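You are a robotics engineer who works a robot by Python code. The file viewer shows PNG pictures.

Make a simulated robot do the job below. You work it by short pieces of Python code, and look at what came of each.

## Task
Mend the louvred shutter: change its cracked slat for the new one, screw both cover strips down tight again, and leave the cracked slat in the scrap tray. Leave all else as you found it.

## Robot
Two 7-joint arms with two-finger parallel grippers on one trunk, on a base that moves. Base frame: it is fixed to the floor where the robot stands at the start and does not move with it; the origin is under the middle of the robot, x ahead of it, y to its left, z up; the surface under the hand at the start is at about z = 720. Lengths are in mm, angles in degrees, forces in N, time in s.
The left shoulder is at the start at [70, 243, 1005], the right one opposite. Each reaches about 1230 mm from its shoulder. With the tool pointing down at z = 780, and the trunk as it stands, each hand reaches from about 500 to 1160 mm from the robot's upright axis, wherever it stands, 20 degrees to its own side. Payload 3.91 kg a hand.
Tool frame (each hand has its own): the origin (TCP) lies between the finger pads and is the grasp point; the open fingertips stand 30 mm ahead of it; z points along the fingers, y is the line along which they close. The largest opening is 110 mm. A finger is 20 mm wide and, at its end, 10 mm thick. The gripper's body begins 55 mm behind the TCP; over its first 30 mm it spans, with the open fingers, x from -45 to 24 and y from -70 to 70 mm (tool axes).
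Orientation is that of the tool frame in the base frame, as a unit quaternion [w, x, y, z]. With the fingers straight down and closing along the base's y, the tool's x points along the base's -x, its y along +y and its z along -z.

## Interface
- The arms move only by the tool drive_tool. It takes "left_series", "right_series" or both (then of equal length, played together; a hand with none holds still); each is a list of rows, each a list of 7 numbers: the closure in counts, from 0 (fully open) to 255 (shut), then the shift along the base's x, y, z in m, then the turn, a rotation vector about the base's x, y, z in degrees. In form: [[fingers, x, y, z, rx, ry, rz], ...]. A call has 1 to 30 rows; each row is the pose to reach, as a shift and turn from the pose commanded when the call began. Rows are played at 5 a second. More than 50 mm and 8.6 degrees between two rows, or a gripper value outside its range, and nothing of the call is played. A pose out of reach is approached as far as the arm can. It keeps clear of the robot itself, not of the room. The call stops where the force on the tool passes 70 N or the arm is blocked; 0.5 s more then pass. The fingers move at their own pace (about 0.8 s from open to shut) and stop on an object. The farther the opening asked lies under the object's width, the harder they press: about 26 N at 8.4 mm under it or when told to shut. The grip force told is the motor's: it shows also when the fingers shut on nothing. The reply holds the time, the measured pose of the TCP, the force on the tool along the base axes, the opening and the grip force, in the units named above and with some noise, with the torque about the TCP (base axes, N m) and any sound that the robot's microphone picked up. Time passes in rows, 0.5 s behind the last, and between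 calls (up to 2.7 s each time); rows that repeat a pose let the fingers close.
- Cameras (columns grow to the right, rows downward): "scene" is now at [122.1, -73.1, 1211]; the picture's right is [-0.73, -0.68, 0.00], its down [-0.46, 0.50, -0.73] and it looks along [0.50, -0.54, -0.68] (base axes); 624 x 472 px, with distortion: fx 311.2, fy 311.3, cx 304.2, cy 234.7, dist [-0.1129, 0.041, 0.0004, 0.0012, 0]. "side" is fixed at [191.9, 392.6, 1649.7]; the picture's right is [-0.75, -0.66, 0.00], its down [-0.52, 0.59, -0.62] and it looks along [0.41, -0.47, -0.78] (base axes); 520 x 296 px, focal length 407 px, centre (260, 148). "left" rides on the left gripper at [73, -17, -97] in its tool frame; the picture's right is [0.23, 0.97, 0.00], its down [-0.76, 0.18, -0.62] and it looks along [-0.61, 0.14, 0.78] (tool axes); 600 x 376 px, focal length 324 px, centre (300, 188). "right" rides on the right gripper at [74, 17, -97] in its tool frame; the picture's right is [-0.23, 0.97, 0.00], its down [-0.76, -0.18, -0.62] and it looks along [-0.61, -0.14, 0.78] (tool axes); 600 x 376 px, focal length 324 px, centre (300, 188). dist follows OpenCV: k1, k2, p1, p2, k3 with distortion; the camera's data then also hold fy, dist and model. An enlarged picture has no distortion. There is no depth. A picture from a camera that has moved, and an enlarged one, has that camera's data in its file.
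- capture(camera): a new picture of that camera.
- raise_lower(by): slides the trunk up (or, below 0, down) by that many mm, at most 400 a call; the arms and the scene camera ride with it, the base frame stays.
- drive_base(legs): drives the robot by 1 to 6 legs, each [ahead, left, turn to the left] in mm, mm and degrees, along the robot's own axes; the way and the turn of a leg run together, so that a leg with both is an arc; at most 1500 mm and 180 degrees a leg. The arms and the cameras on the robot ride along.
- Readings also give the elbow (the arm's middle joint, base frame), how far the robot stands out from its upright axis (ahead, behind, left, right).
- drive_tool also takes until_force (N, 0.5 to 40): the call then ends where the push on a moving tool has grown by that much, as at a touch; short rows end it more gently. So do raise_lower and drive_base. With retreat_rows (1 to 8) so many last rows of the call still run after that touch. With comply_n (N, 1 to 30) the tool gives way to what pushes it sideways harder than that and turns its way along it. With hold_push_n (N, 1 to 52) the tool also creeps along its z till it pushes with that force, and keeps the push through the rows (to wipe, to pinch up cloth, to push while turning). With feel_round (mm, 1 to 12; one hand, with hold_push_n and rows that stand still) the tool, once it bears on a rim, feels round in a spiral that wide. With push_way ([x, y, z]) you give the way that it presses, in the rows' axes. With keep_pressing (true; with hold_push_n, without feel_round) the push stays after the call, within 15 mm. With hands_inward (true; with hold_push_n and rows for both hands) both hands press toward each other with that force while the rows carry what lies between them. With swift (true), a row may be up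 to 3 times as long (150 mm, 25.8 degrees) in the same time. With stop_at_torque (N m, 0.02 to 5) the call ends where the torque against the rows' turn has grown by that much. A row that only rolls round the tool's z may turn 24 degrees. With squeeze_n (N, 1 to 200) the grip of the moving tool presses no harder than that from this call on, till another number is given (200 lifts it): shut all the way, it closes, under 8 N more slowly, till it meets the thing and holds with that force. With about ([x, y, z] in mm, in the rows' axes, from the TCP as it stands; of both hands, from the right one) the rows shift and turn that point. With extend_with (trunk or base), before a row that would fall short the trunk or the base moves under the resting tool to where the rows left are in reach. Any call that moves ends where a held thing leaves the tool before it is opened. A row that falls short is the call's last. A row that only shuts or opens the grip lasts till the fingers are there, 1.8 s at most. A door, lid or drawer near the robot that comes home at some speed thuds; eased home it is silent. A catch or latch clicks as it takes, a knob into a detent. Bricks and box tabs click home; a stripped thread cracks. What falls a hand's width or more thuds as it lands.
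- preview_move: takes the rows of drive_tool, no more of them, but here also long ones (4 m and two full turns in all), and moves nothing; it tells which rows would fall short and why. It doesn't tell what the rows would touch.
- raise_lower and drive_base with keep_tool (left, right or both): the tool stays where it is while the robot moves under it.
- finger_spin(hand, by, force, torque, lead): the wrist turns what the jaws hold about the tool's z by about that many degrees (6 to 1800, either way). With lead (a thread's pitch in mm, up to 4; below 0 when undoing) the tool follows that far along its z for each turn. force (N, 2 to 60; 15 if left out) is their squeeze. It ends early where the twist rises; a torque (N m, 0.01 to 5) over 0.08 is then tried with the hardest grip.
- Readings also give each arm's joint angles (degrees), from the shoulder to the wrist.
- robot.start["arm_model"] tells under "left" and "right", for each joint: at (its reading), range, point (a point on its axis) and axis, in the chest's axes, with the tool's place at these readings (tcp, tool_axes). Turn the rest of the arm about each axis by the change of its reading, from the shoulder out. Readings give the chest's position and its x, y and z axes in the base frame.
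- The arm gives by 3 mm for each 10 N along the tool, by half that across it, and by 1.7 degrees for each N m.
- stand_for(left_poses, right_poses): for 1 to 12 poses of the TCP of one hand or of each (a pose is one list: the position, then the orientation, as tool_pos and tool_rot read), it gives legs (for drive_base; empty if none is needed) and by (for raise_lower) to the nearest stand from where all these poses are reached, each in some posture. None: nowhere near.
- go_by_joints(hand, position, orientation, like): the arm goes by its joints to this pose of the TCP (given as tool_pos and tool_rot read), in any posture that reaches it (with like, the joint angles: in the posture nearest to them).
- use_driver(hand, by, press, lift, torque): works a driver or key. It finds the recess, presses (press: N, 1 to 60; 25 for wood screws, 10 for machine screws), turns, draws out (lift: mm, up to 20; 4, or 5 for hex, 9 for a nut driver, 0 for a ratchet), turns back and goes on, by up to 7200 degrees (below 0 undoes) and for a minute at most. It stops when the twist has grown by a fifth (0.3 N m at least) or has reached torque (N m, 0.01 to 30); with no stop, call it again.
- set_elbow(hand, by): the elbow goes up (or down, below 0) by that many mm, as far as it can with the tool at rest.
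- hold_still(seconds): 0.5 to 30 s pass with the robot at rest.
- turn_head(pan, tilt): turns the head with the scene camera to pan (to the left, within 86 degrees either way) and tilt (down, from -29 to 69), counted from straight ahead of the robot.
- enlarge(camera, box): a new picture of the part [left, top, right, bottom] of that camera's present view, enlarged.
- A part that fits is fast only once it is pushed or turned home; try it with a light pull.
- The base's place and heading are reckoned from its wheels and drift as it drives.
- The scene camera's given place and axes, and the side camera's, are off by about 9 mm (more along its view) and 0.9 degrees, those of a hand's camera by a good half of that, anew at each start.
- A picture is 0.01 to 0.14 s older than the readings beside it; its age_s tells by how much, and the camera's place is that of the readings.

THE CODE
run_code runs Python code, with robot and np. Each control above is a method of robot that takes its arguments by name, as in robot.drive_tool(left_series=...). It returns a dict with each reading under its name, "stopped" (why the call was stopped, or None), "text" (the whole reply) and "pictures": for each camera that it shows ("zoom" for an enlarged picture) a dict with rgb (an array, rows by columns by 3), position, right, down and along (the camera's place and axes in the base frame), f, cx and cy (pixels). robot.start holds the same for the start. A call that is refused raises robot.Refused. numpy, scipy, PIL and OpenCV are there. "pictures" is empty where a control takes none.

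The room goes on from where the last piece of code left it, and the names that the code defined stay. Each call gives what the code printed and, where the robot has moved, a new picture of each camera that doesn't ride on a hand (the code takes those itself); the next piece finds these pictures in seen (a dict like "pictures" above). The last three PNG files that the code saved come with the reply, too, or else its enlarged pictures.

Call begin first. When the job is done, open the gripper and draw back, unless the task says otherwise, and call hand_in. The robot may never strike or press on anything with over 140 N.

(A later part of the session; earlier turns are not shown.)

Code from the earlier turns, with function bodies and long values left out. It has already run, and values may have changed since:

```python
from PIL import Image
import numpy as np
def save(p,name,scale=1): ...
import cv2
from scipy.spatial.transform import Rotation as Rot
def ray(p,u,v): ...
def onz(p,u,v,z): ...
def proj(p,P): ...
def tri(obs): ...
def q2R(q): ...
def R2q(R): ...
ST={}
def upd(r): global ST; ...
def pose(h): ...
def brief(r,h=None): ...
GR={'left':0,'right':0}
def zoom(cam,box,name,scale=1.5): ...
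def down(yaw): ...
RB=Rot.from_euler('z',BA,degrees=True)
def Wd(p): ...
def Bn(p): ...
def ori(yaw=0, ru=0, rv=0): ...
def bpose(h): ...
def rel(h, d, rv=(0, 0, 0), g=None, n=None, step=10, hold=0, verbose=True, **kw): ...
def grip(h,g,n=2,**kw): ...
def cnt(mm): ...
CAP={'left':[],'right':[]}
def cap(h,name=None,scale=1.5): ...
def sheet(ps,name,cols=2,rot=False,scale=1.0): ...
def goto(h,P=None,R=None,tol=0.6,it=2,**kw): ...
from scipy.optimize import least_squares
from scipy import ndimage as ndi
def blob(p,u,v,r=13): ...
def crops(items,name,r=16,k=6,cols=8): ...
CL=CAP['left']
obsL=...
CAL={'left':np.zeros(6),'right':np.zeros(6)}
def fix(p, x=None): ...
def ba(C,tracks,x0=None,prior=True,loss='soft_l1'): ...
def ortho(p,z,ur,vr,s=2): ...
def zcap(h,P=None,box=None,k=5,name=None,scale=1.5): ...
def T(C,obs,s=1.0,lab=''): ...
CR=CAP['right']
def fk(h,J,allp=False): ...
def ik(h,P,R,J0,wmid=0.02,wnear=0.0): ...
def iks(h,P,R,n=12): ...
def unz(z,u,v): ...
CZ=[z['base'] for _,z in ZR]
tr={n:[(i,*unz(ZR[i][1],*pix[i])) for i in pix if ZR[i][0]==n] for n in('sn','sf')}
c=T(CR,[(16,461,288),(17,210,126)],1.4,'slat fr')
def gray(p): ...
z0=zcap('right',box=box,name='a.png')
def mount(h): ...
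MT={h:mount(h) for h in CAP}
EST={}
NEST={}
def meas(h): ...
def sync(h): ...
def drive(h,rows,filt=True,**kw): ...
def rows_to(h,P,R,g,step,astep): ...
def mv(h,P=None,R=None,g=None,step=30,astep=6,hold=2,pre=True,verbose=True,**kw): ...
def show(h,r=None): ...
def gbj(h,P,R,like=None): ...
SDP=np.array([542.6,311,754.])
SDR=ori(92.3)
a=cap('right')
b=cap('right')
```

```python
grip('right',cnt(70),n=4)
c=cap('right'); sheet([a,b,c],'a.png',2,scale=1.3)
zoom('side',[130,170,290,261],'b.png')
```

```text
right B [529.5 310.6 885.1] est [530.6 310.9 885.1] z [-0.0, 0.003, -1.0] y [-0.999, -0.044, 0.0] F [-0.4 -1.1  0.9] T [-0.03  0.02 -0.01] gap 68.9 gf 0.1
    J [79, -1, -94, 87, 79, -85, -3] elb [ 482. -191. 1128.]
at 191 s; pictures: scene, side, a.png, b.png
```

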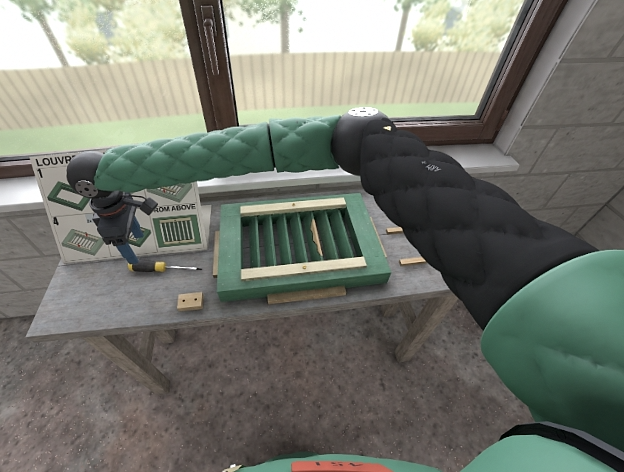

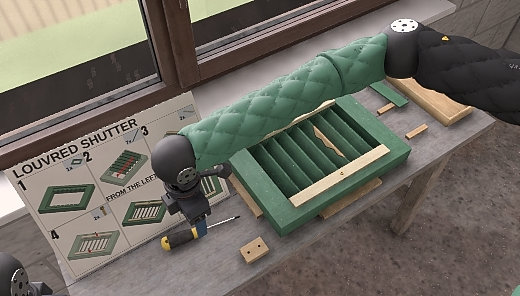

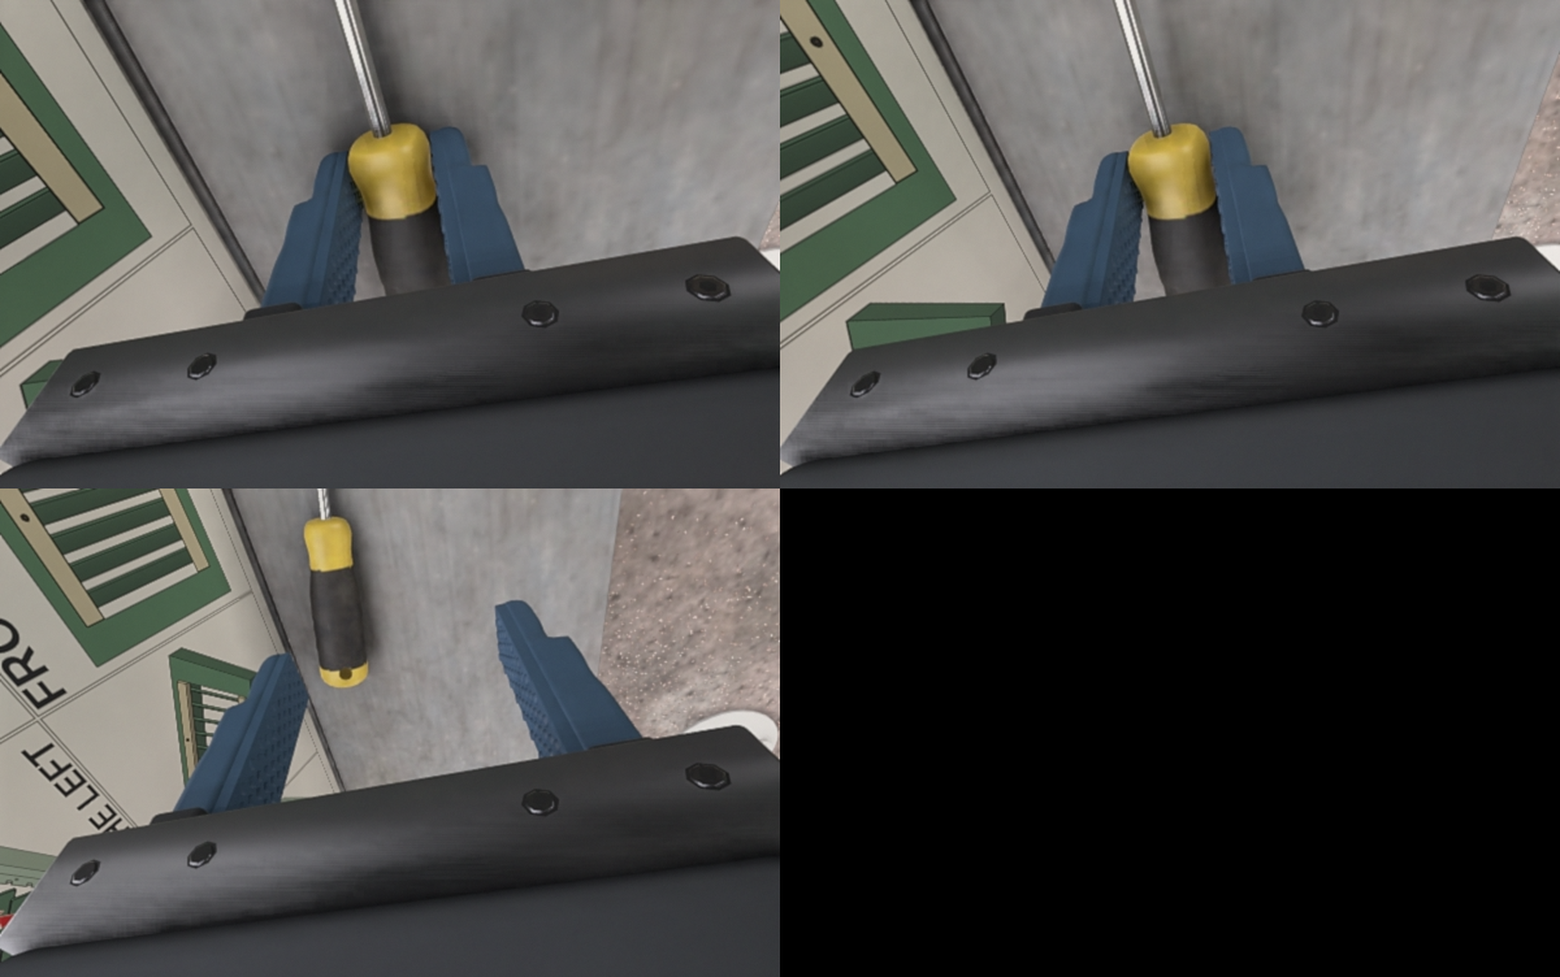

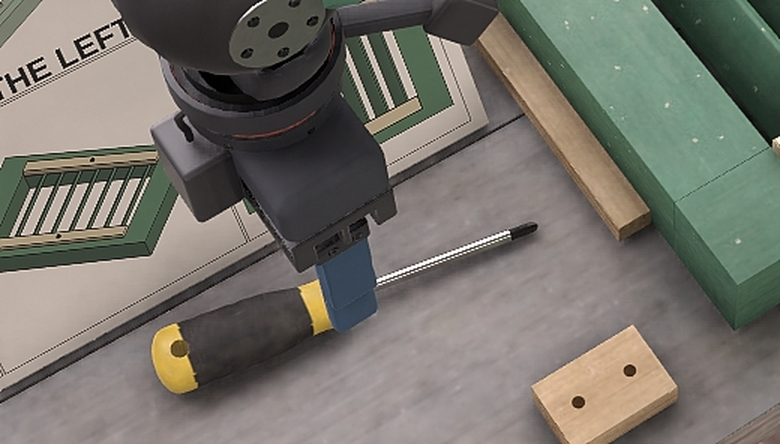

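```python
mv('right',[530,270,860],ori(90),verbose=False); p1=cap('right')
mv('right',[500,290,860],ori(20),g=0,verbose=False); p2=cap('right')
sheet([p1,p2],'a.png',1,scale=1.5)
Image.fromarray(np.vstack([ortho(p,737,(520,640),(160,420),4) for p in (p1,p2)])).save('b.png')
print(len(CR))
```

```text
29
at 195 s; pictures: scene, side, a.png, b.png
```

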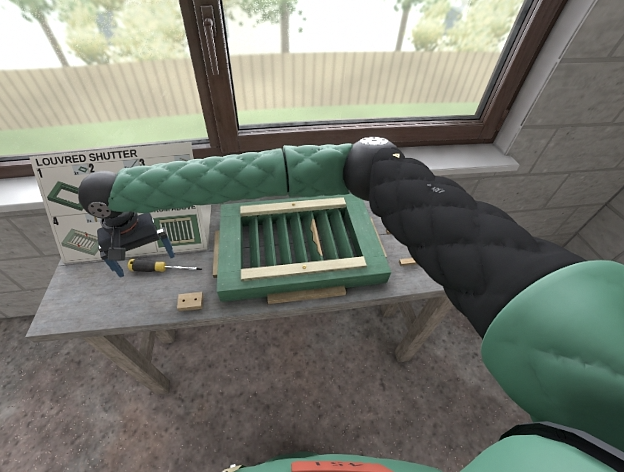

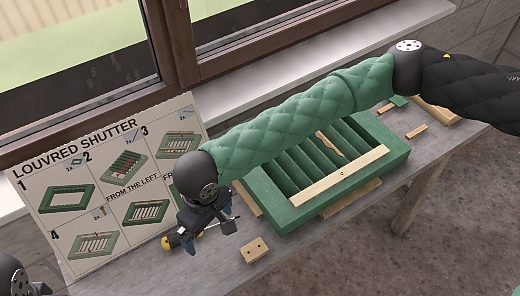

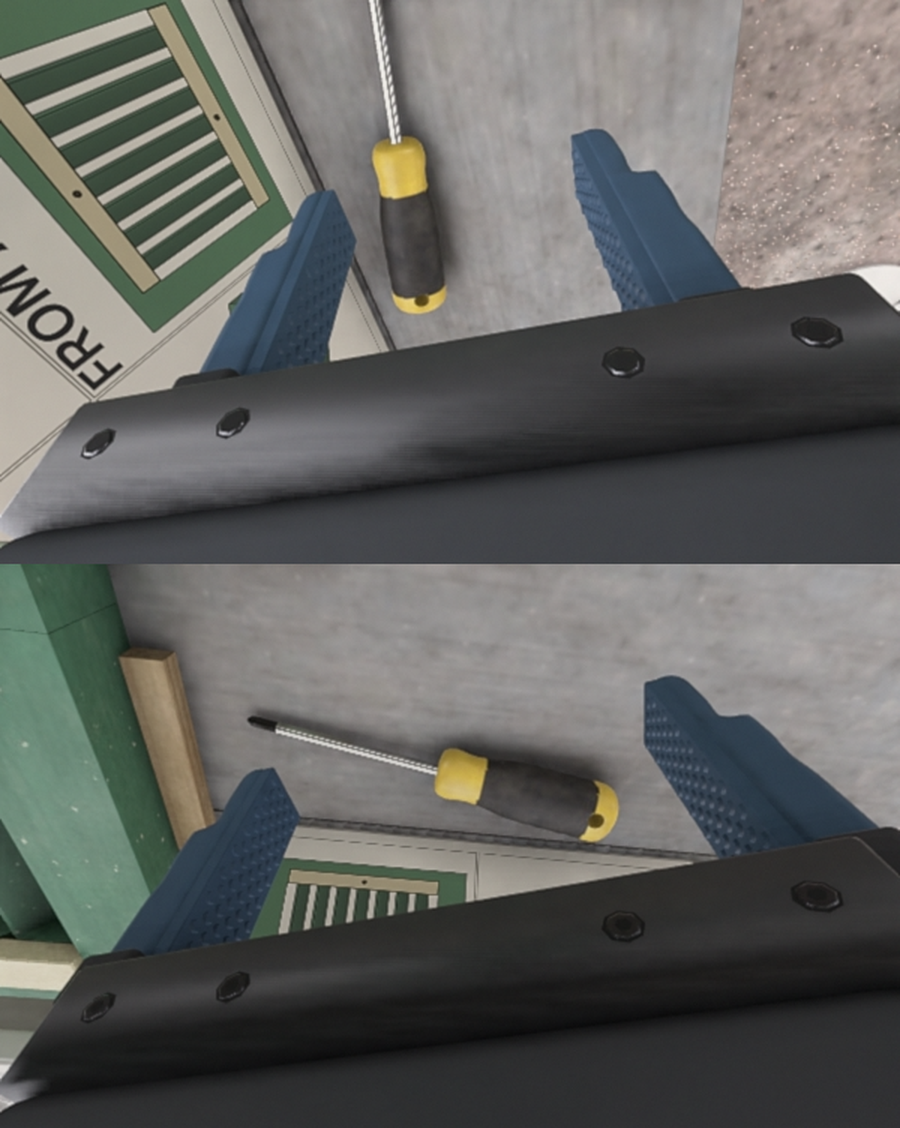

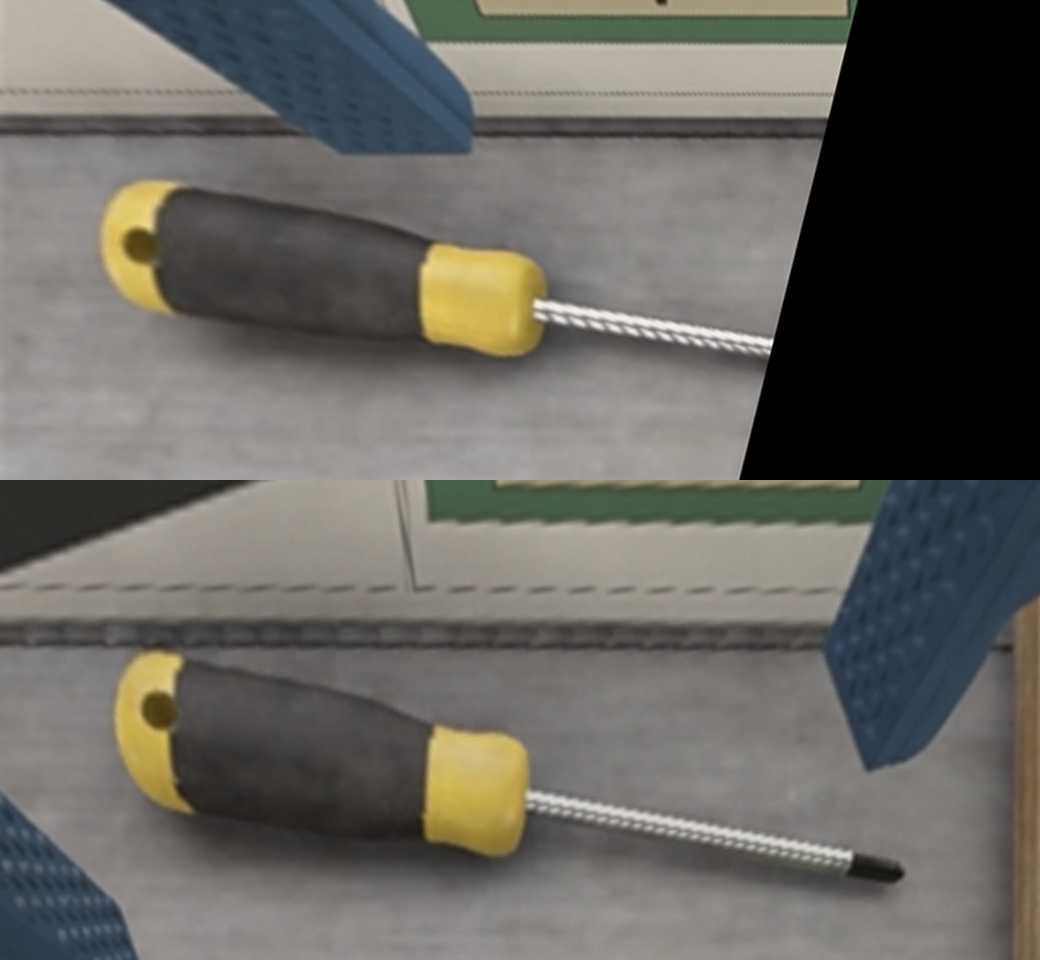

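```python
T(CR,[(27,216,117),(28,364,317)],1.5,'dot')
T(CR,[(27,395,141),(28,437,206)],1.5,'jun')
T(CR,[(27,421,300),(28,596,257)],1.5,'hole')
P,e=tri([(fix(CR[27]),77/1.5,193/1.5),(fix(CR[22]),34/1.5,107/1.5)]); print(P,e)
P,e=tri([(fix(CL[11]),232/1.4,253/1.4),(fix(CL[13]),693/1.4,171/1.4),(fix(CL[12]),499/1.4,322/1.4)]); print(P,e)
P,e=tri([(fix(seen['scene']),191,142),(fix(seen['side']),191,91)]); print('top corner',P,e)
```

```text
dot [634.35 251.76 746.82] [0.66, 0.66]
jun [565.32 288.77 726.99] [0.22, 0.22]
hole [575.89 376.12 746.71] [0.17, 0.17]
[670.27 253.54 799.1 ] [0.58, 0.58]
[633.14 250.81 755.24] [0.61, 0.41, 0.23]
top corner [ 727.52  185.29 1017.88] [2.4, 2.4]
at 195 s; pictures: none, as the robot has not moved
```

```python
def touch(h,u,v,zs,R,dz=20,f=2.5):
    mv(h,[u,v,zs+30+25],R,verbose=False); mv(h,[u,v,zs+30+6],R,verbose=False)
    r=rel(h,[0,0,-dz],step=1.5,until_force=f,verbose=False); p=EST[h][0].copy(); F=Bn(r[h+'_wrist_force'])
    print('touch',u,v,'z',round(p[2]-30,1),'read',bpose(h)[0][2]-30,F,bool(r['stopped']))
    rel(h,[0,0,25],verbose=False,hold=2); return p[2]-30
mv('right',[490,250,870],ori(0),g=250,verbose=False)
touch('right',449.4,209,740,ori(0))
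mv('right',[480,150,850],ori(0),verbose=False)
touch('right',520,110,768,ori(0))
touch('right',482.5,-50,780,ori(0))
touch('right',482.5,-85.5,785,ori(0))
touch('right',714.2,-86,785,ori(0))
touch('right',714.2,-120,780,ori(0))
mv('right',[600,-86,870],ori(0))
```

```text
touch 449.4 209 z 736.7 read 736.1 [-0.17  0.26  0.2 ] True
touch 520 110 z 769.5 read 770.7 [ 0.32 -0.02  1.3 ] True
touch 482.5 -50 z 778.1 read 778.5 [0.7 0.5 2. ] True
touch 482.5 -85.5 z 782.5 read 782.8 [0.04 0.22 0.5 ] True
touch 714.2 -86 z 781.3 read 781.2 [0.28 0.49 1.9 ] True
touch 714.2 -120 z 777.9 read 777.5 [ 0.73 -0.42  0.7 ] True
right B [599.5 -88.4 869.8] est [600.1 -86.5 869.5] z [0.002, -0.004, -1.0] y [0.003, 1.0, -0.004] F [ 0.6 -0.7  0.1] T [ 0.02 -0.01  0.01] gap 1.2 gf 0.2
    J [72, 38, -86, 107, 74, -87, 70] elb [ 381. -542. 1099.]
at 233 s; pictures: scene, side
```

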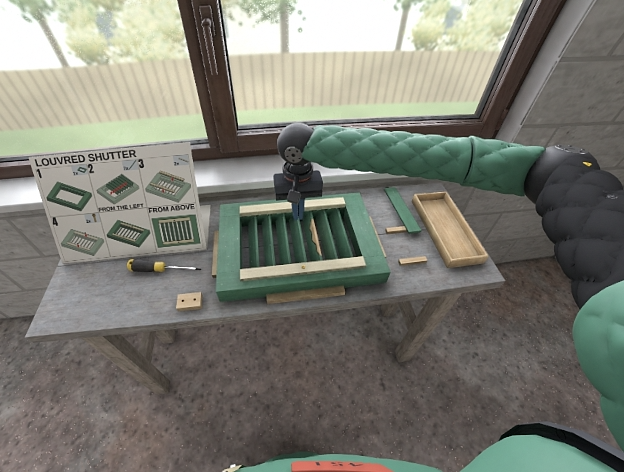

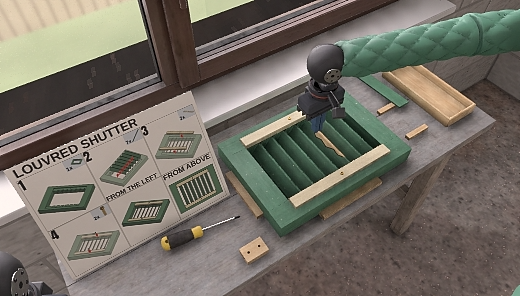

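```python
def gmask(p):
    im=p['rgb'].astype(float); m=(im[...,2]>im[...,0]*1.25+5)&(im[...,2]>im[...,1]*1.08)
    m=ndi.binary_dilation(ndi.binary_opening(m,iterations=1),iterations=7)
    X,Y=np.meshgrid(np.arange(600),np.arange(376))
    m|= (Y>218+X*0.135) if p['hand']=='left' else (Y>266-X*0.175)
    m[:3]=1;m[:,:3]=1;m[:,-3:]=1
    return ~m
def plane_matches(C,z,regs,s=1.5,hw=14):
    out=[]
    for (ur,vr) in regs:
        O=[]
        for i,p in enumerate(C):
            q=dict(p); q['rgb']=(gmask(p)*255).astype(np.uint8)
            m=ortho(q,z,ur,vr,s)>250
            if m.sum()<2000: continue
            g=cv2.cvtColor(ortho(p,z,ur,vr,s),cv2.COLOR_RGB2GRAY).astype(np.float32)
            g=cv2.GaussianBlur(g,(0,0),1.0)-cv2.GaussianBlur(g,(0,0),5)
            O.append((i,g,ndi.binary_erosion(m,np.ones((3,3)),iterations=hw+2)))
        for a in range(len(O)):
            for b in range(a+1,len(O)):
                i,g1,m1=O[a]; j,g2,m2=O[b]; m=m1&m2
                if np.linalg.norm(C[i]['position']-C[j]['position'])<25: continue
                H,Wd_=m.shape; k=8; got=[]
                for y in range(hw+k,H-hw-k,16):
                    for x in range(hw+k,Wd_-hw-k,16):
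                        if not m[y,x]: continue
                        t=g1[y-hw:y+hw+1,x-hw:x+hw+1]
                        gx,gy=np.gradient(t); ev=np.linalg.eigvalsh(np.cov(np.c_[gx.ravel(),gy.ravel()].T))
                        if ev[0]<0.15*ev[1]: continue
                        r=cv2.matchTemplate(g2[y-hw-k:y+hw+k+1,x-hw-k:x+hw+k+1],t,cv2.TM_CCOEFF_NORMED)
                        _,mx,_,(a_,b_)=cv2.minMaxLoc(r)
                        if mx<0.75 or min(a_,b_)==0 or max(a_,b_)==2*k: continue
                        dx=a_-k+0.5*(r[b_,a_-1]-r[b_,a_+1])/(r[b_,a_-1]-2*mx+r[b_,a_+1]); dy=b_-k+0.5*(r[b_-1,a_]-r[b_+1,a_])/(r[b_-1,a_]-2*mx+r[b_+1,a_])
                        P1=[ur[1]-y/s,vr[1]-x/s,z]; P2=[ur[1]-(y+dy)/s,vr[1]-(x+dx)/s,z]
                        got.append((z,[(i,*proj(fix(C[i]),P1)),(j,*proj(fix(C[j]),P2))]))
                out+=got[::max(1,len(got)//6)]
    return out
def ba2(C,tracks,x0):
    used=sorted({i for z,t in tracks for i,_,_ in t}); idx={i:k for k,i in enumerate(used)}
    I=np.array([idx[i] for z,t in tracks for i,_,_ in t]); UV=np.array([(a,b) for z,t in tracks for _,a,b in t]); Z=np.array([z for z,t in tracks for _ in t]); TI=np.array([k for k,(z,t) in enumerate(tracks) for _ in t])
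    Q=[fix(C[i],np.zeros(6)) for i in used]; Ms=np.array([np.c_[q['right'],q['down'],q['along']] for q in Q]); Ps=np.array([q['position'] for q in Q])
    D=np.c_[(UV-[300,188])/324.4,np.ones(len(UV))]; n=len(used); cn=np.bincount(TI)
    def res(x):
        e=x[6:].reshape(n,3)
        Pp=Ps+Ms@x[:3]+e; Mm=Ms@Rot.from_rotvec(x[3:6],degrees=True).as_matrix()
        d=np.einsum('nij,nj->ni',Mm[I],D); X=(Pp[I]+d*((Z-Pp[I][:,2])/d[:,2])[:,None])[:,:2]
        m=np.c_[np.bincount(TI,X[:,0]),np.bincount(TI,X[:,1])]/cn[:,None]
        return np.r_[(X-m[TI]).ravel()/0.3,e.ravel()/0.7,x[:3]/5,x[3:6]/0.5]
    s=least_squares(res,np.r_[x0,np.zeros(3*n)],loss='soft_l1')
    sd=np.sqrt(np.diag(np.linalg.inv(s.jac.T@s.jac)))[:6]
    print('n',len(tracks),'views',n,'x',s.x[:6],'sd',sd,'med res',np.median(np.abs(s.fun[:2*len(I)]))*0.3,'pose noise',s.x[6:].std())
    return s.x[:6]
regs=[((410,612),(150,520)),((410,830),(-490,-330))]
CL=CAP['left']
trL=[(780.2,obsL['sn']),(780.2,obsL['sf']),(736.5,[(10,238.5/1.4,71/1.4),(13,291/1.4,181/1.4)]),(736.5,[(10,306/1.4,86.5/1.4),(13,294.5/1.4,125/1.4)])]
regF=[((440,760),(80,140)),((440,760),(-312,-250))]
m=plane_matches(CL,720.3,regs)+plane_matches(CL,770,regF); xl=ba2(CL,trL+m,CAL['left'])
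m=plane_matches(CR,720.3,regs)+plane_matches(CR,770,regF); n=len(CR)
trR=[(782,[(n+i,a,b) for i,a,b in tr[k]]) for k in tr]
xr=ba2(CR+CZ,trR+m,CAL['right']); print(CAL)
```

```text
n 233 views 14 x [0.67 0.99 8.44 0.07 0.66 0.03] sd [0.43 0.31 0.49 0.04 0.06 0.06] med res 0.07698526377765803 pose noise 0.38759821997081806
n 570 views 37 x [ 0.18  6.45 -1.32 -0.24 -0.71  0.41] sd [0.28 0.26 0.29 0.03 0.04 0.04] med res 0.05536540945857383 pose noise 0.6676584938962763
{'left': array([ 0.82,  1.92,  6.36, -0.06,  0.63, -0.12]), 'right': array([-0.05,  6.38,  1.88,  0.1 , -0.79,  0.65])}
at 233 s; pictures: none, as the robot has not moved
```

```python
CAL['left']=xl; CAL['right']=xr
for k in tr: print(k,np.array([onz(fix(CZ[i]),a,b,782) for i,a,b in tr[k]]).mean(0), np.array([onz(fix(CL[i]),a,b,780.2) for i,a,b in obsL[k]]).mean(0))
T(CR,[(27,395,141),(28,437,206)],1.5,'jun'); T(CR,[(27,421,300),(28,596,257)],1.5,'hole')
T(CL,[(10,248,236),(11,120,58),(12,337,291),(13,479,206)],1.4,'tip0');T(CL,[(10,414,264),(11,338,100),(12,414,180)],1.4,'jun0');T(CL,[(10,556,304),(11,521,150),(12,540,18)],1.4,'hole0')
def axrot(R,ax,deg): return Rot.from_rotvec(R.apply(ax)*deg,degrees=True)*R
mv('right',[540,200,880],ori(70),g=cnt(52),verbose=False)
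SDR2=Rot.from_euler('z',-8.6,degrees=True)*ori(90,0,-5); print(SDR2.as_matrix())
AXP=np.array([570.8,334,735.5]); zt=SDR2.as_matrix()[:,2]
mv('right',AXP-zt*80,SDR2); cap('right','a.png')
```

```text
sn [482.16 -85.01 782.  ] [482.55 -85.68 780.2 ]
sf [714.4  -85.68 782.  ] [713.75 -86.43 780.2 ]
jun [565.37 289.04 728.89] [0.01, 0.01]
hole [575.58 377.05 748.79] [0.1, 0.1]
tip0 [549.69 195.1  725.85] [0.63, 1.31, 1.12, 0.41]
jun0 [542.55 295.35 735.9 ] [1.68, 0.84, 1.35]
hole0 [541.62 384.77 749.88] [0.48, 0.55, 0.18]
[[-0.15 -0.98  0.09]
 [-0.99  0.15 -0.01]
 [-0.   -0.09 -1.  ]]
right B [564.1 335.9 815.7] est [564.3 335.3 815.3] z [0.087, -0.011, -0.996] y [-0.985, 0.149, -0.088] F [0.2 0.3 0. ] T [-0.02  0.04 -0.01] gap 51.6 gf 0.0
    J [75, -5, -96, 79, 71, -82, 5] elb [ 466. -158. 1088.]
at 238 s; pictures: scene, side, a.png
```

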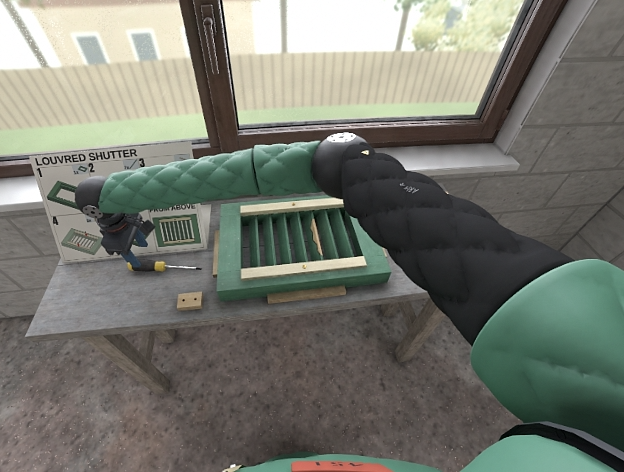

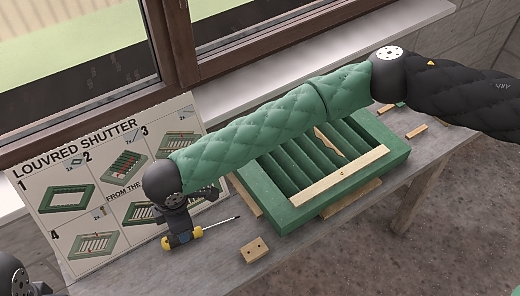

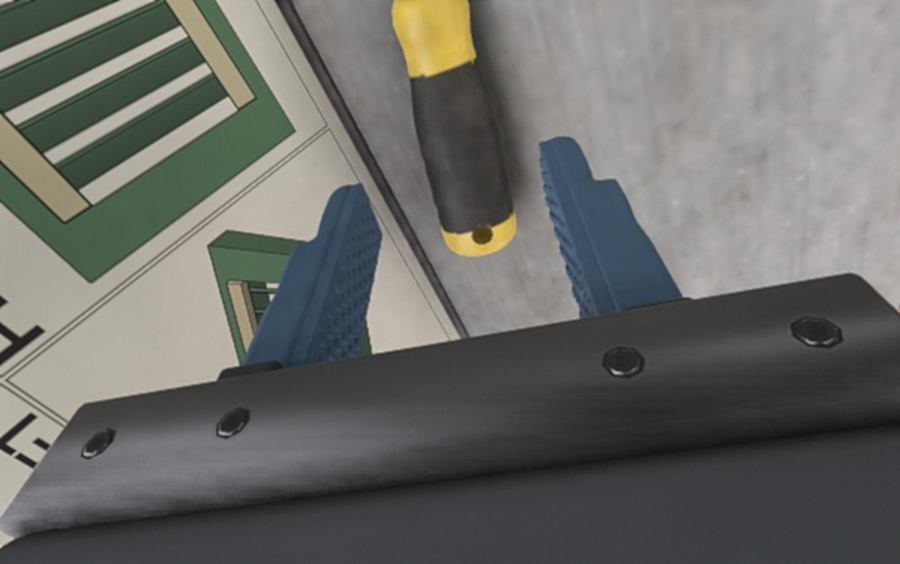

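```python
AXP=np.array([571.3,334,735.5])
mv('right',AXP-zt*35,SDR2,g=cnt(46),step=12,until_force=4)
mv('right',AXP-zt*18.8,SDR2,step=4,until_force=3)
a=cap('right')
grip('right',cnt(36),n=2); grip('right',255,n=4)
b=cap('right')
rel('right',[0,0,15],step=3,hold=2)
c=cap('right')
upd(robot.hold_still(seconds=5)); show('right')
d=cap('right'); sheet([a,b,c,d],'a.png',2,scale=1.3)
```

```text
right B [567.7 333.4 771.4] est [568.1 334.4 770.4] z [0.083, -0.012, -0.996] y [-0.986, 0.147, -0.084] F [ 0.2 -0.4  1.2] T [ 0.01 -0.01 -0.01] gap 45.8 gf 0.0
    J [72, -5, -98, 76, 69, -80, 4] elb [ 460. -154. 1063.]  
right B [568.7 334.7 753.4] est [569.8 334.2 754.3] z [0.083, -0.012, -0.996] y [-0.986, 0.147, -0.084] F [ 0.5 -0.4 -0.6] T [ 0.01 -0.02  0.  ] gap 45.8 gf 0.0
    J [71, -6, -99, 74, 68, -79, 3] elb [ 455. -151. 1056.]  
right B [568.4 334.7 753.6] est [569.8 334.2 754.3] z [0.083, -0.012, -0.996] y [-0.986, 0.147, -0.084] F [-0.1 -0.7 -0.1] T [0.   0.03 0.03] gap 35.6 gf 0.1
    J [71, -6, -99, 74, 68, -79, 3] elb [ 455. -151. 1056.]  
right B [569.2 335.7 754. ] est [569.8 334.2 754.3] z [0.081, -0.011, -0.997] y [-0.986, 0.148, -0.082] F [-0.2  0.4  0.5] T [-0.02 -0.01  0.02] gap 31.7 gf 25.6
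    J [71, -6, -99, 74, 68, -79, 3] elb [ 455. -151. 1056.]  
right B [568.5 334.1 770.4] est [569.7 334.2 769.6] z [0.081, -0.011, -0.997] y [-0.986, 0.148, -0.082] F [ 0.1 -0.2 -1.2] T [ 0.03 -0.02  0.  ] gap 31.7 gf 26.2
    J [72, -5, -98, 76, 69, -80, 3] elb [ 463. -151. 1066.]  
right B [568.4 334.  770.1] est [569.7 334.2 769.6] z [0.081, -0.011, -0.997] y [-0.986, 0.148, -0.082] F [-0.2  0.  -0.9] T [ 0.04  0.   -0.03] gap 31.7 gf 25.4
    J [72, -5, -98, 76, 69, -80, 3] elb [ 463. -151. 1066.]
at 250 s; pictures: scene, side, a.png
```

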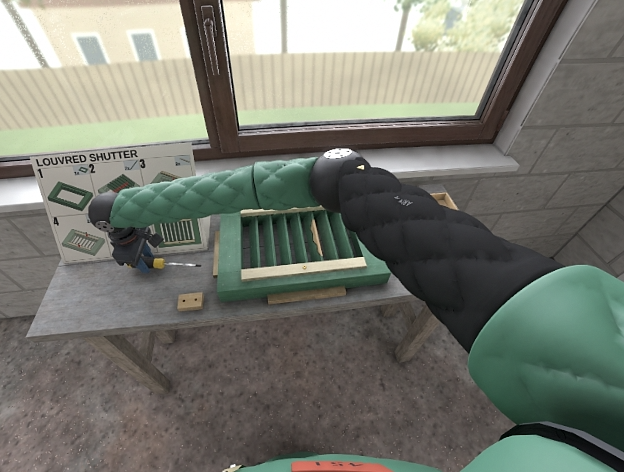

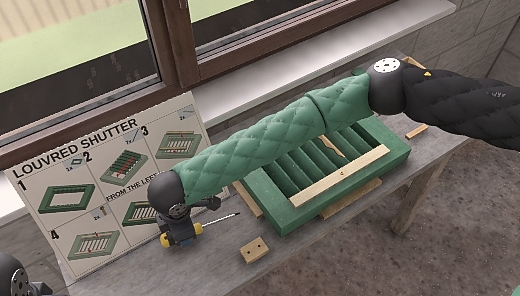

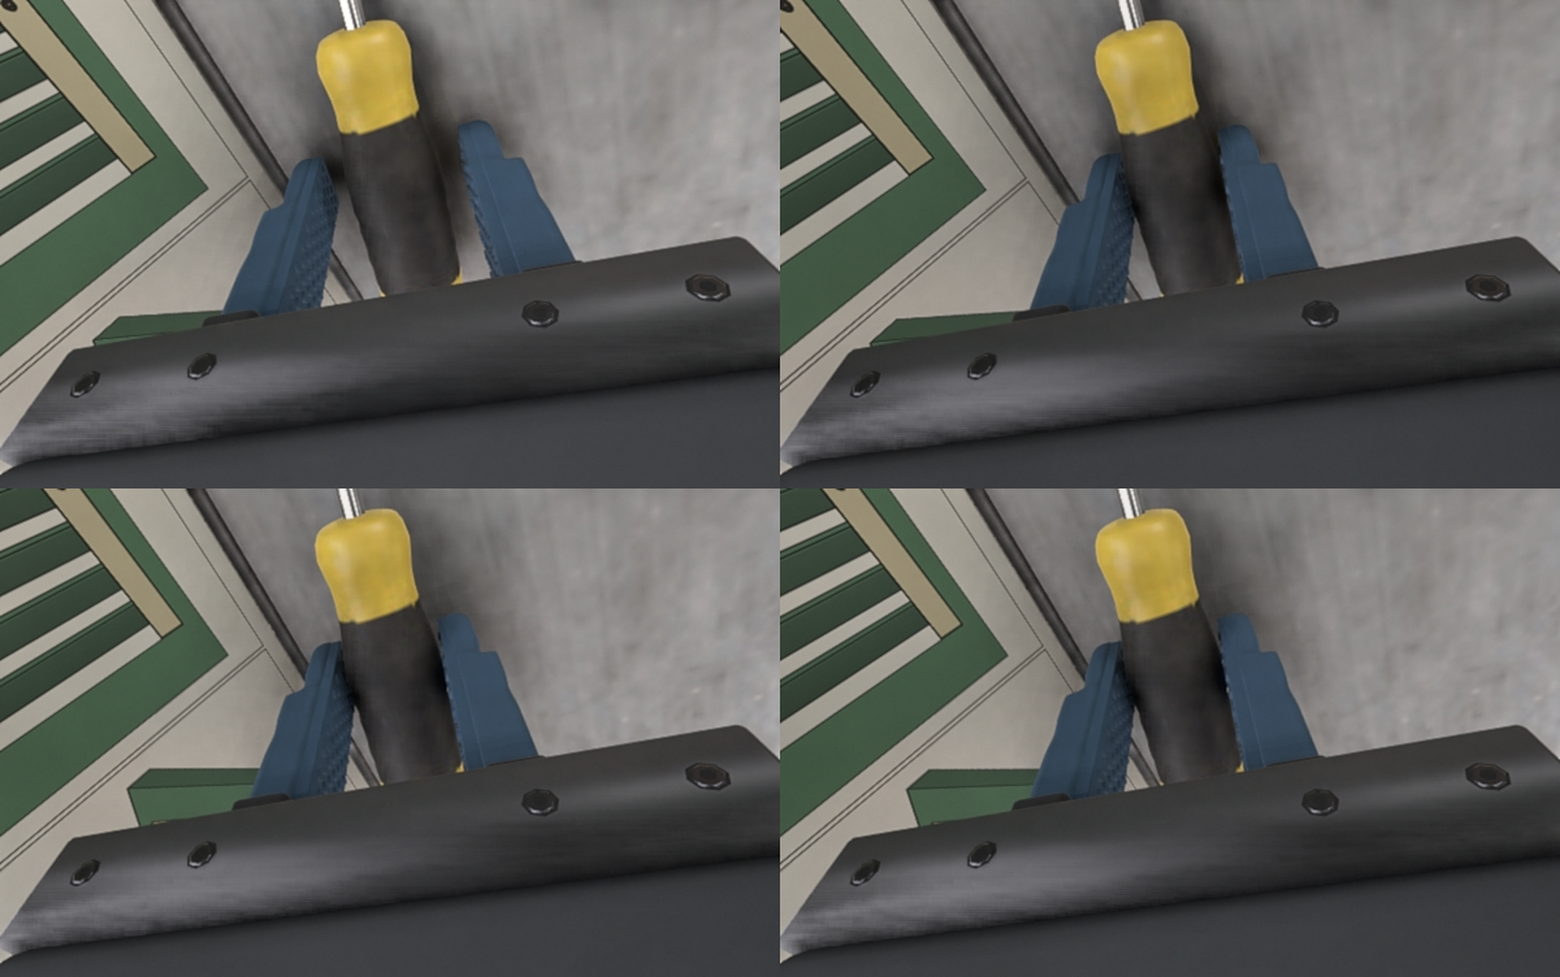

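```python
mv('right',[535,330,800],ori(90),step=6,astep=2)
a=cap('right')
mv('right',[520,300,880],ori(90),step=8,astep=2)
b=cap('right'); sheet([d,a,b],'a.png',2,scale=1.3)
RH=ori(90,90,0); print(RH.as_matrix())
J=ik('right',np.array([520,100,930.]),RH,ST['right_joint angles']); print(J)
J=ik('left',np.array([520,118,1000.]),ori(0),ST['left_joint angles']); print(J)
```

```text
right B [533.2 330.4 799.5] est [534.9 329.8 799.9] z [0.0, 0.0, -1.0] y [-1.0, -0.001, 0.0] F [0.3 1.1 0.1] T [ 0.03 -0.01 -0.01] gap 31.7 gf 25.9
    J [74, -4, -96, 81, 74, -82, -3] elb [ 463. -166. 1074.]  
right B [519.3 299.8 880.8] est [519.9 299.9 880. ] z [0.0, 0.0, -1.0] y [-1.0, -0.001, 0.0] F [-0.4 -0.6 -1.3] T [ 0.02 -0.01 -0.05] gap 31.7 gf 25.7
    J [77, 0, -93, 90, 77, -87, 0] elb [ 478. -205. 1112.]  
[[-0. -1.  0.]
 [-0.  0.  1.]
 [-1.  0. -0.]]
(array([ 56.76,  39.47, -83.91, 109.81, -11.63,  20.05,  71.59]), np.float64(0.02804838146052282), np.float64(34.19438698231953))
(array([  94.37,   42.03, -100.26,  119.71,   89.07,  -82.59,   76.95]), np.float64(0.005174947482483148), np.float64(24.286622518980494))
at 255 s; pictures: scene, side, a.png
```

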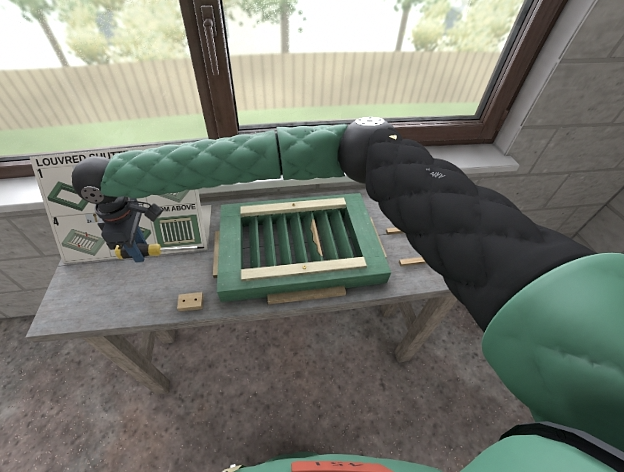

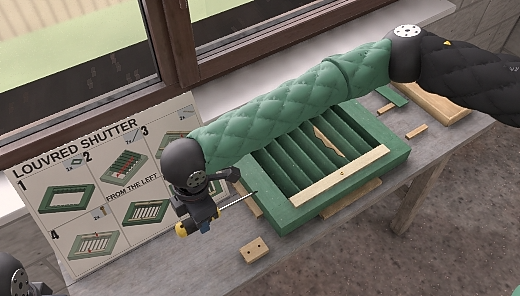

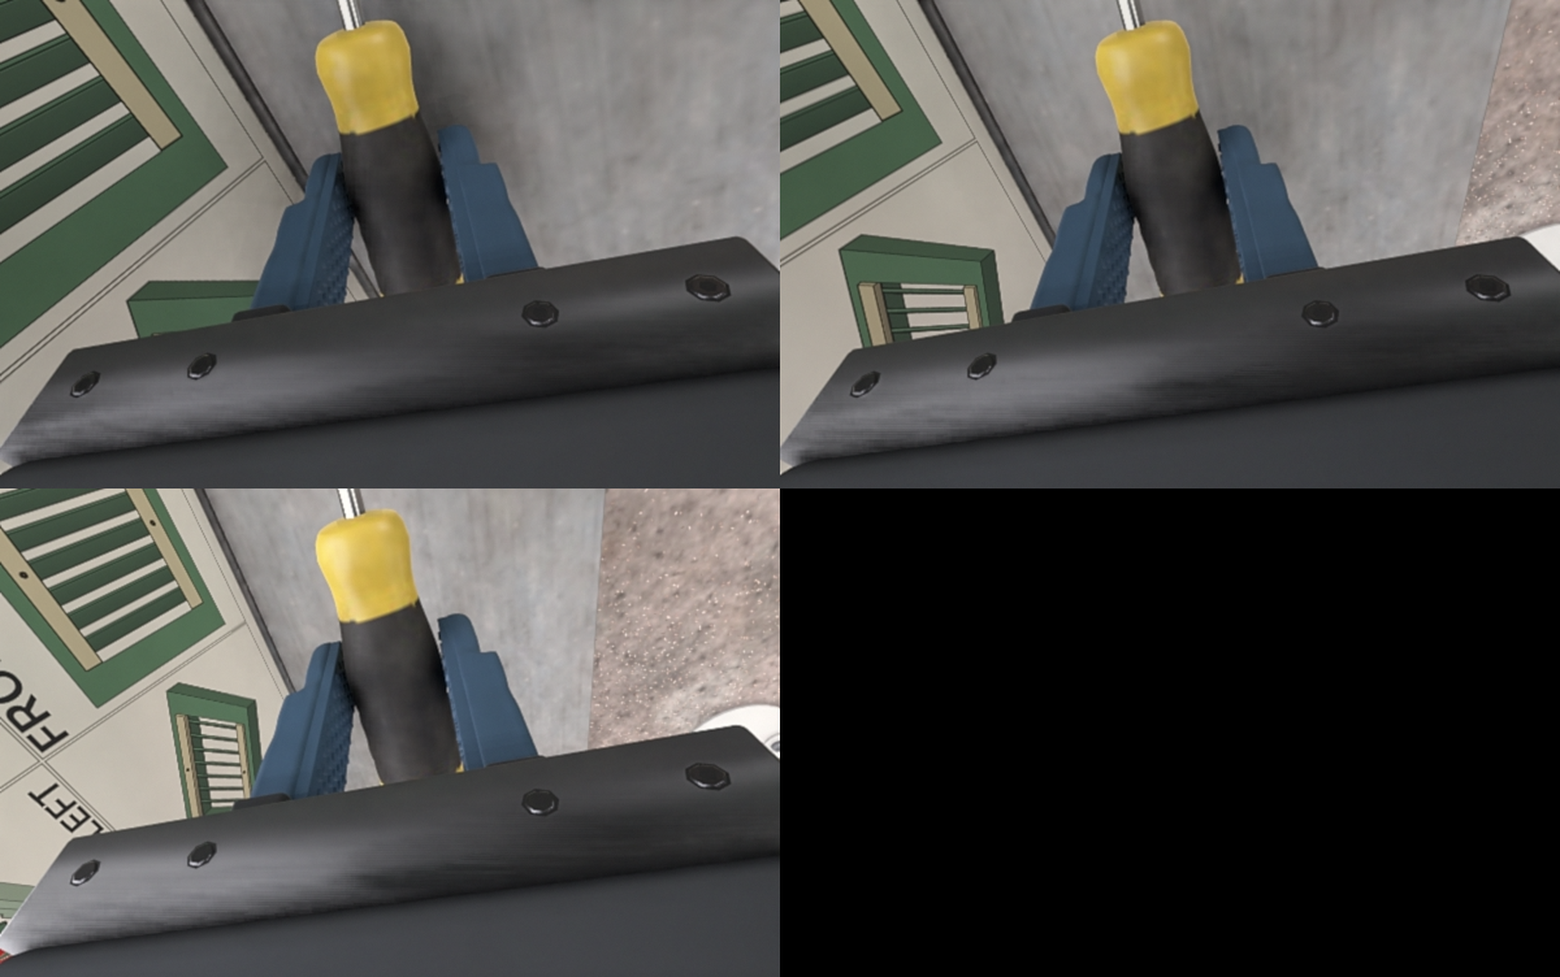

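```python
HP=np.array([520,240,920.]); HR=ori(90,45,0)
mv('right',HP,HR,step=8,astep=2.5)
M=HR.as_matrix(); G=HP+M[:,2]*19; bd=-M[:,0]
tipE=G-bd*147; junE=G-bd*47; buttE=G+bd*59
LR=ori(0,-45,0); print(LR.as_matrix()[:,2],bd)
mv('left',buttE+bd*110+[0,20,0],LR,g=cnt(70))
a=cap('left','a.png')
zoom('scene',[90,150,250,271],'b.png')
```

```text
right B [518.7 240.1 918.1] est [519.9 240.1 919.5] z [0.002, 0.705, -0.709] y [-1.0, 0.0, -0.003] F [ 0.2 -0.3 -0.2] T [0.06 0.03 0.02] gap 31.6 gf 26.4
    J [64, 20, -80, 107, 72, -52, -8] elb [ 424. -391. 1011.]  
[ 0.   -0.71 -0.71] [0.   0.71 0.71]
left B [ 519.   395.  1024.4] est [ 519.8  393.6 1025.6] z [-0.001, -0.706, -0.708] y [0.002, 0.708, -0.706] F [-0.4 -0.7 -1. ] T [-0.04 -0.01 -0.02] gap 69.9 gf 0.1
    J [69, 79, -74, 114, 125, -65, 23] elb [  76.  767. 1193.]
at 262 s; pictures: scene, side, a.png, b.png
```

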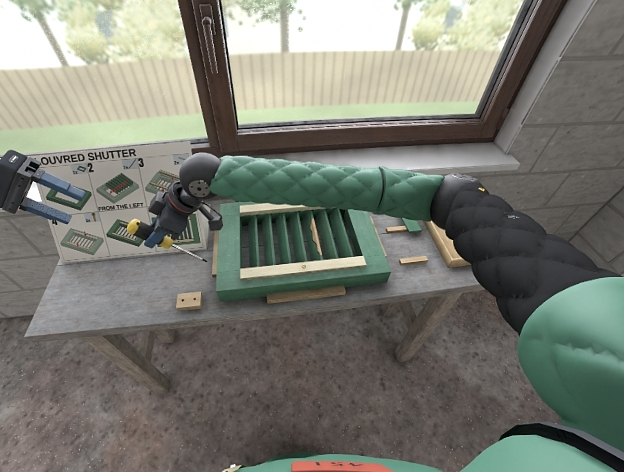

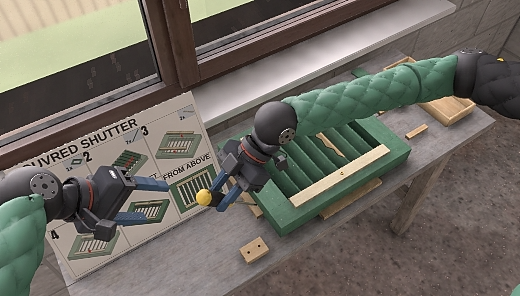

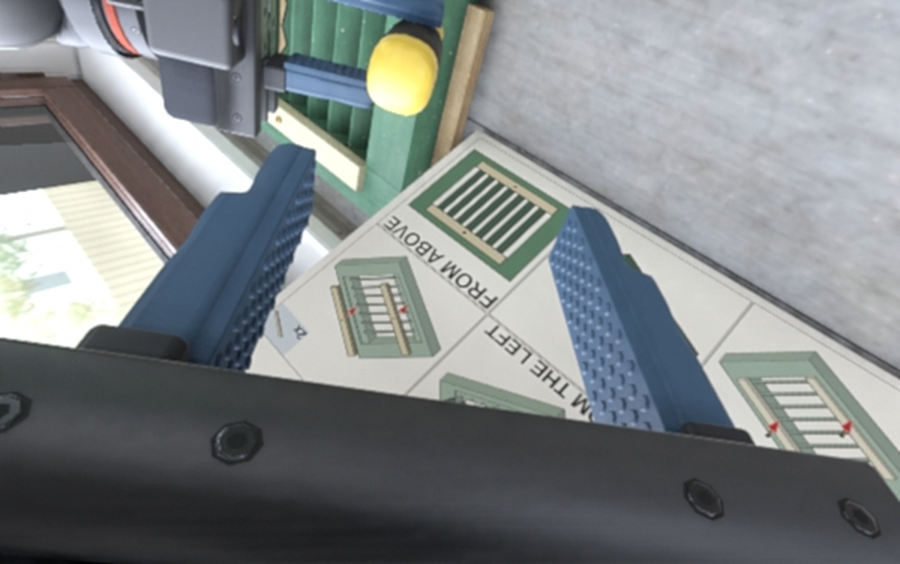

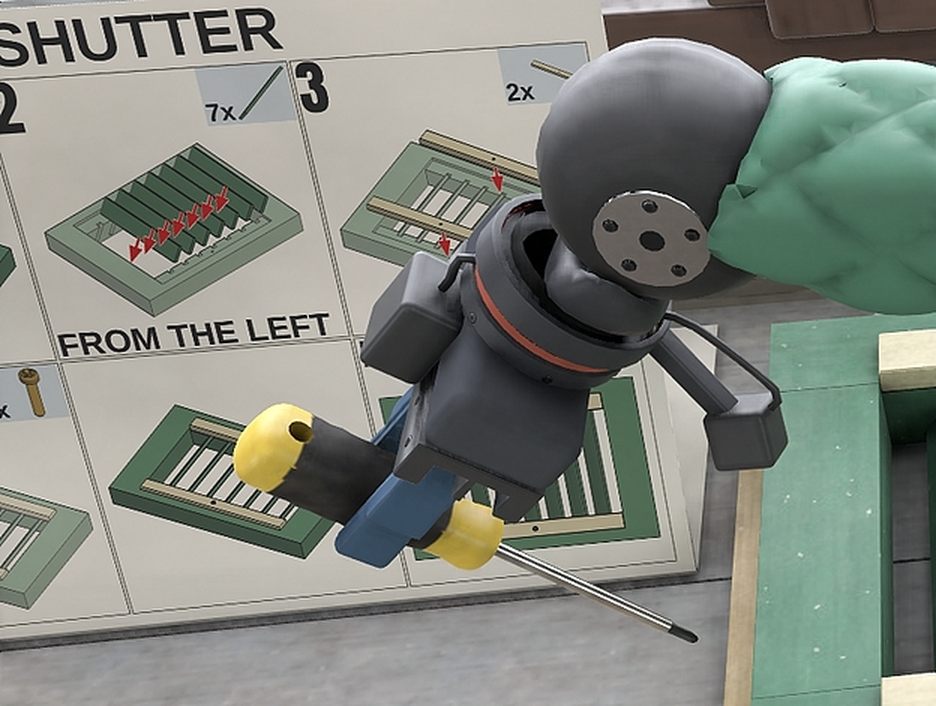

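```python
def lookpose(h,P,R,D,px=(300,90)):
    Rc=R*MT[h][1]; d=np.array([(px[0]-300)/324.4,(px[1]-188)/324.4,1]); d=Rc.apply(d/np.linalg.norm(d))
    return np.array(P)-d*D-R.apply(MT[h][0])
C0=G-bd*45
R1=ori(0,0,-40); P1=lookpose('left',C0,R1,300,(300,80)); print(P1)
mv('left',[380,420,1000],ori(0,-20,-30),g=0,verbose=False)
mv('left',P1,R1); z1=zcap('left',C0,k=2.2,name='a.png',scale=2)
R2=ori(-90,0,0); R2=Rot.from_euler('x',-45,degrees=True)*ori(-75); P2=lookpose('left',C0,R2,300,(300,80)); print(P2)
mv('left',[400,420,960],ori(-40,-30,-20),verbose=False)
mv('left',P2,R2); z2=zcap('left',C0,k=2.2,name='b.png',scale=2)
```

```text
[380.89 214.84 997.9 ]
Traceback (most recent call last):
  File "code36", line 8, in <module>
    mv('left',P1,R1); z1=zcap('left',C0,k=2.2,name='a.png',scale=2)
    ~~^^^^^^^^^^^^^^
  File "code25", line 38, in mv
    if 'every row is in reach' not in t: raise Exception('preview: '+t)
                                         ^^^^^^^^^^^^^^^^^^^^^^^^^^^^^^
Exception: preview: left hand would fall short: row 2, 3, 4, 5, 6, 7 (row 2: joint 4 at its end (1 is at the shoulder); short by 31.0 mm and 3.0 degrees; the last pose is in reach with the trunk moved by 200.0 mm; with extend_with the robot looks for a place from which the rows are in reach)
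at 264 s; pictures: scene, side
```

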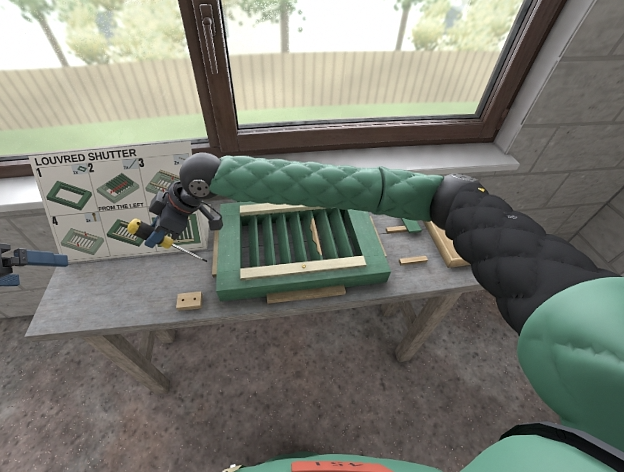

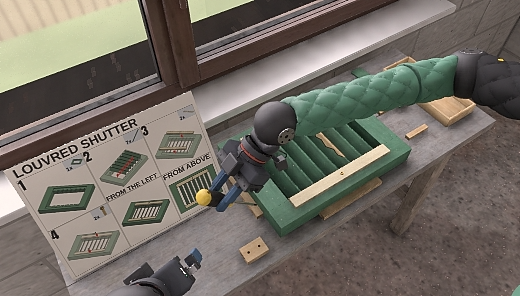

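```python
ZS=[]
for k,(psi,tl) in enumerate([(50,-40),(0,-55)]):
    R2=Rot.from_euler('z',psi,degrees=True)*Rot.from_euler('x',tl,degrees=True)*ori(-90); P2=lookpose('left',C0,R2,300,(300,80)); print(P2)
    mv('left',P2,R2); ZS.append(zcap('left',C0,k=2.2,name='ab'[k]+'.png',scale=2))
```

```text
[409.08 305.85 997.9 ]
left B [410.  307.  998.3] est [409.3 305.9 998.1] z [0.495, -0.414, -0.764] y [0.642, 0.767, 0.001] F [-1.  0. -1.] T [ 0.02  0.01 -0.02] gap 109.9 gf 0.0
    J [58, 86, -71, 144, 62, -46, 25] elb [   9.  782. 1211.]  
[513.23 387.86 957.7 ]
left B [515.  387.1 956. ] est [513.7 387.8 957.5] z [0.002, -0.823, -0.568] y [1.0, 0.004, -0.002] F [-0.6 -0.5  0. ] T [-0.01  0.01  0.02] gap 109.9 gf 0.1
    J [53, 78, -67, 111, 133, -58, -80] elb [  67.  765. 1163.]
at 269 s; pictures: scene, side, a.png, b.png
```

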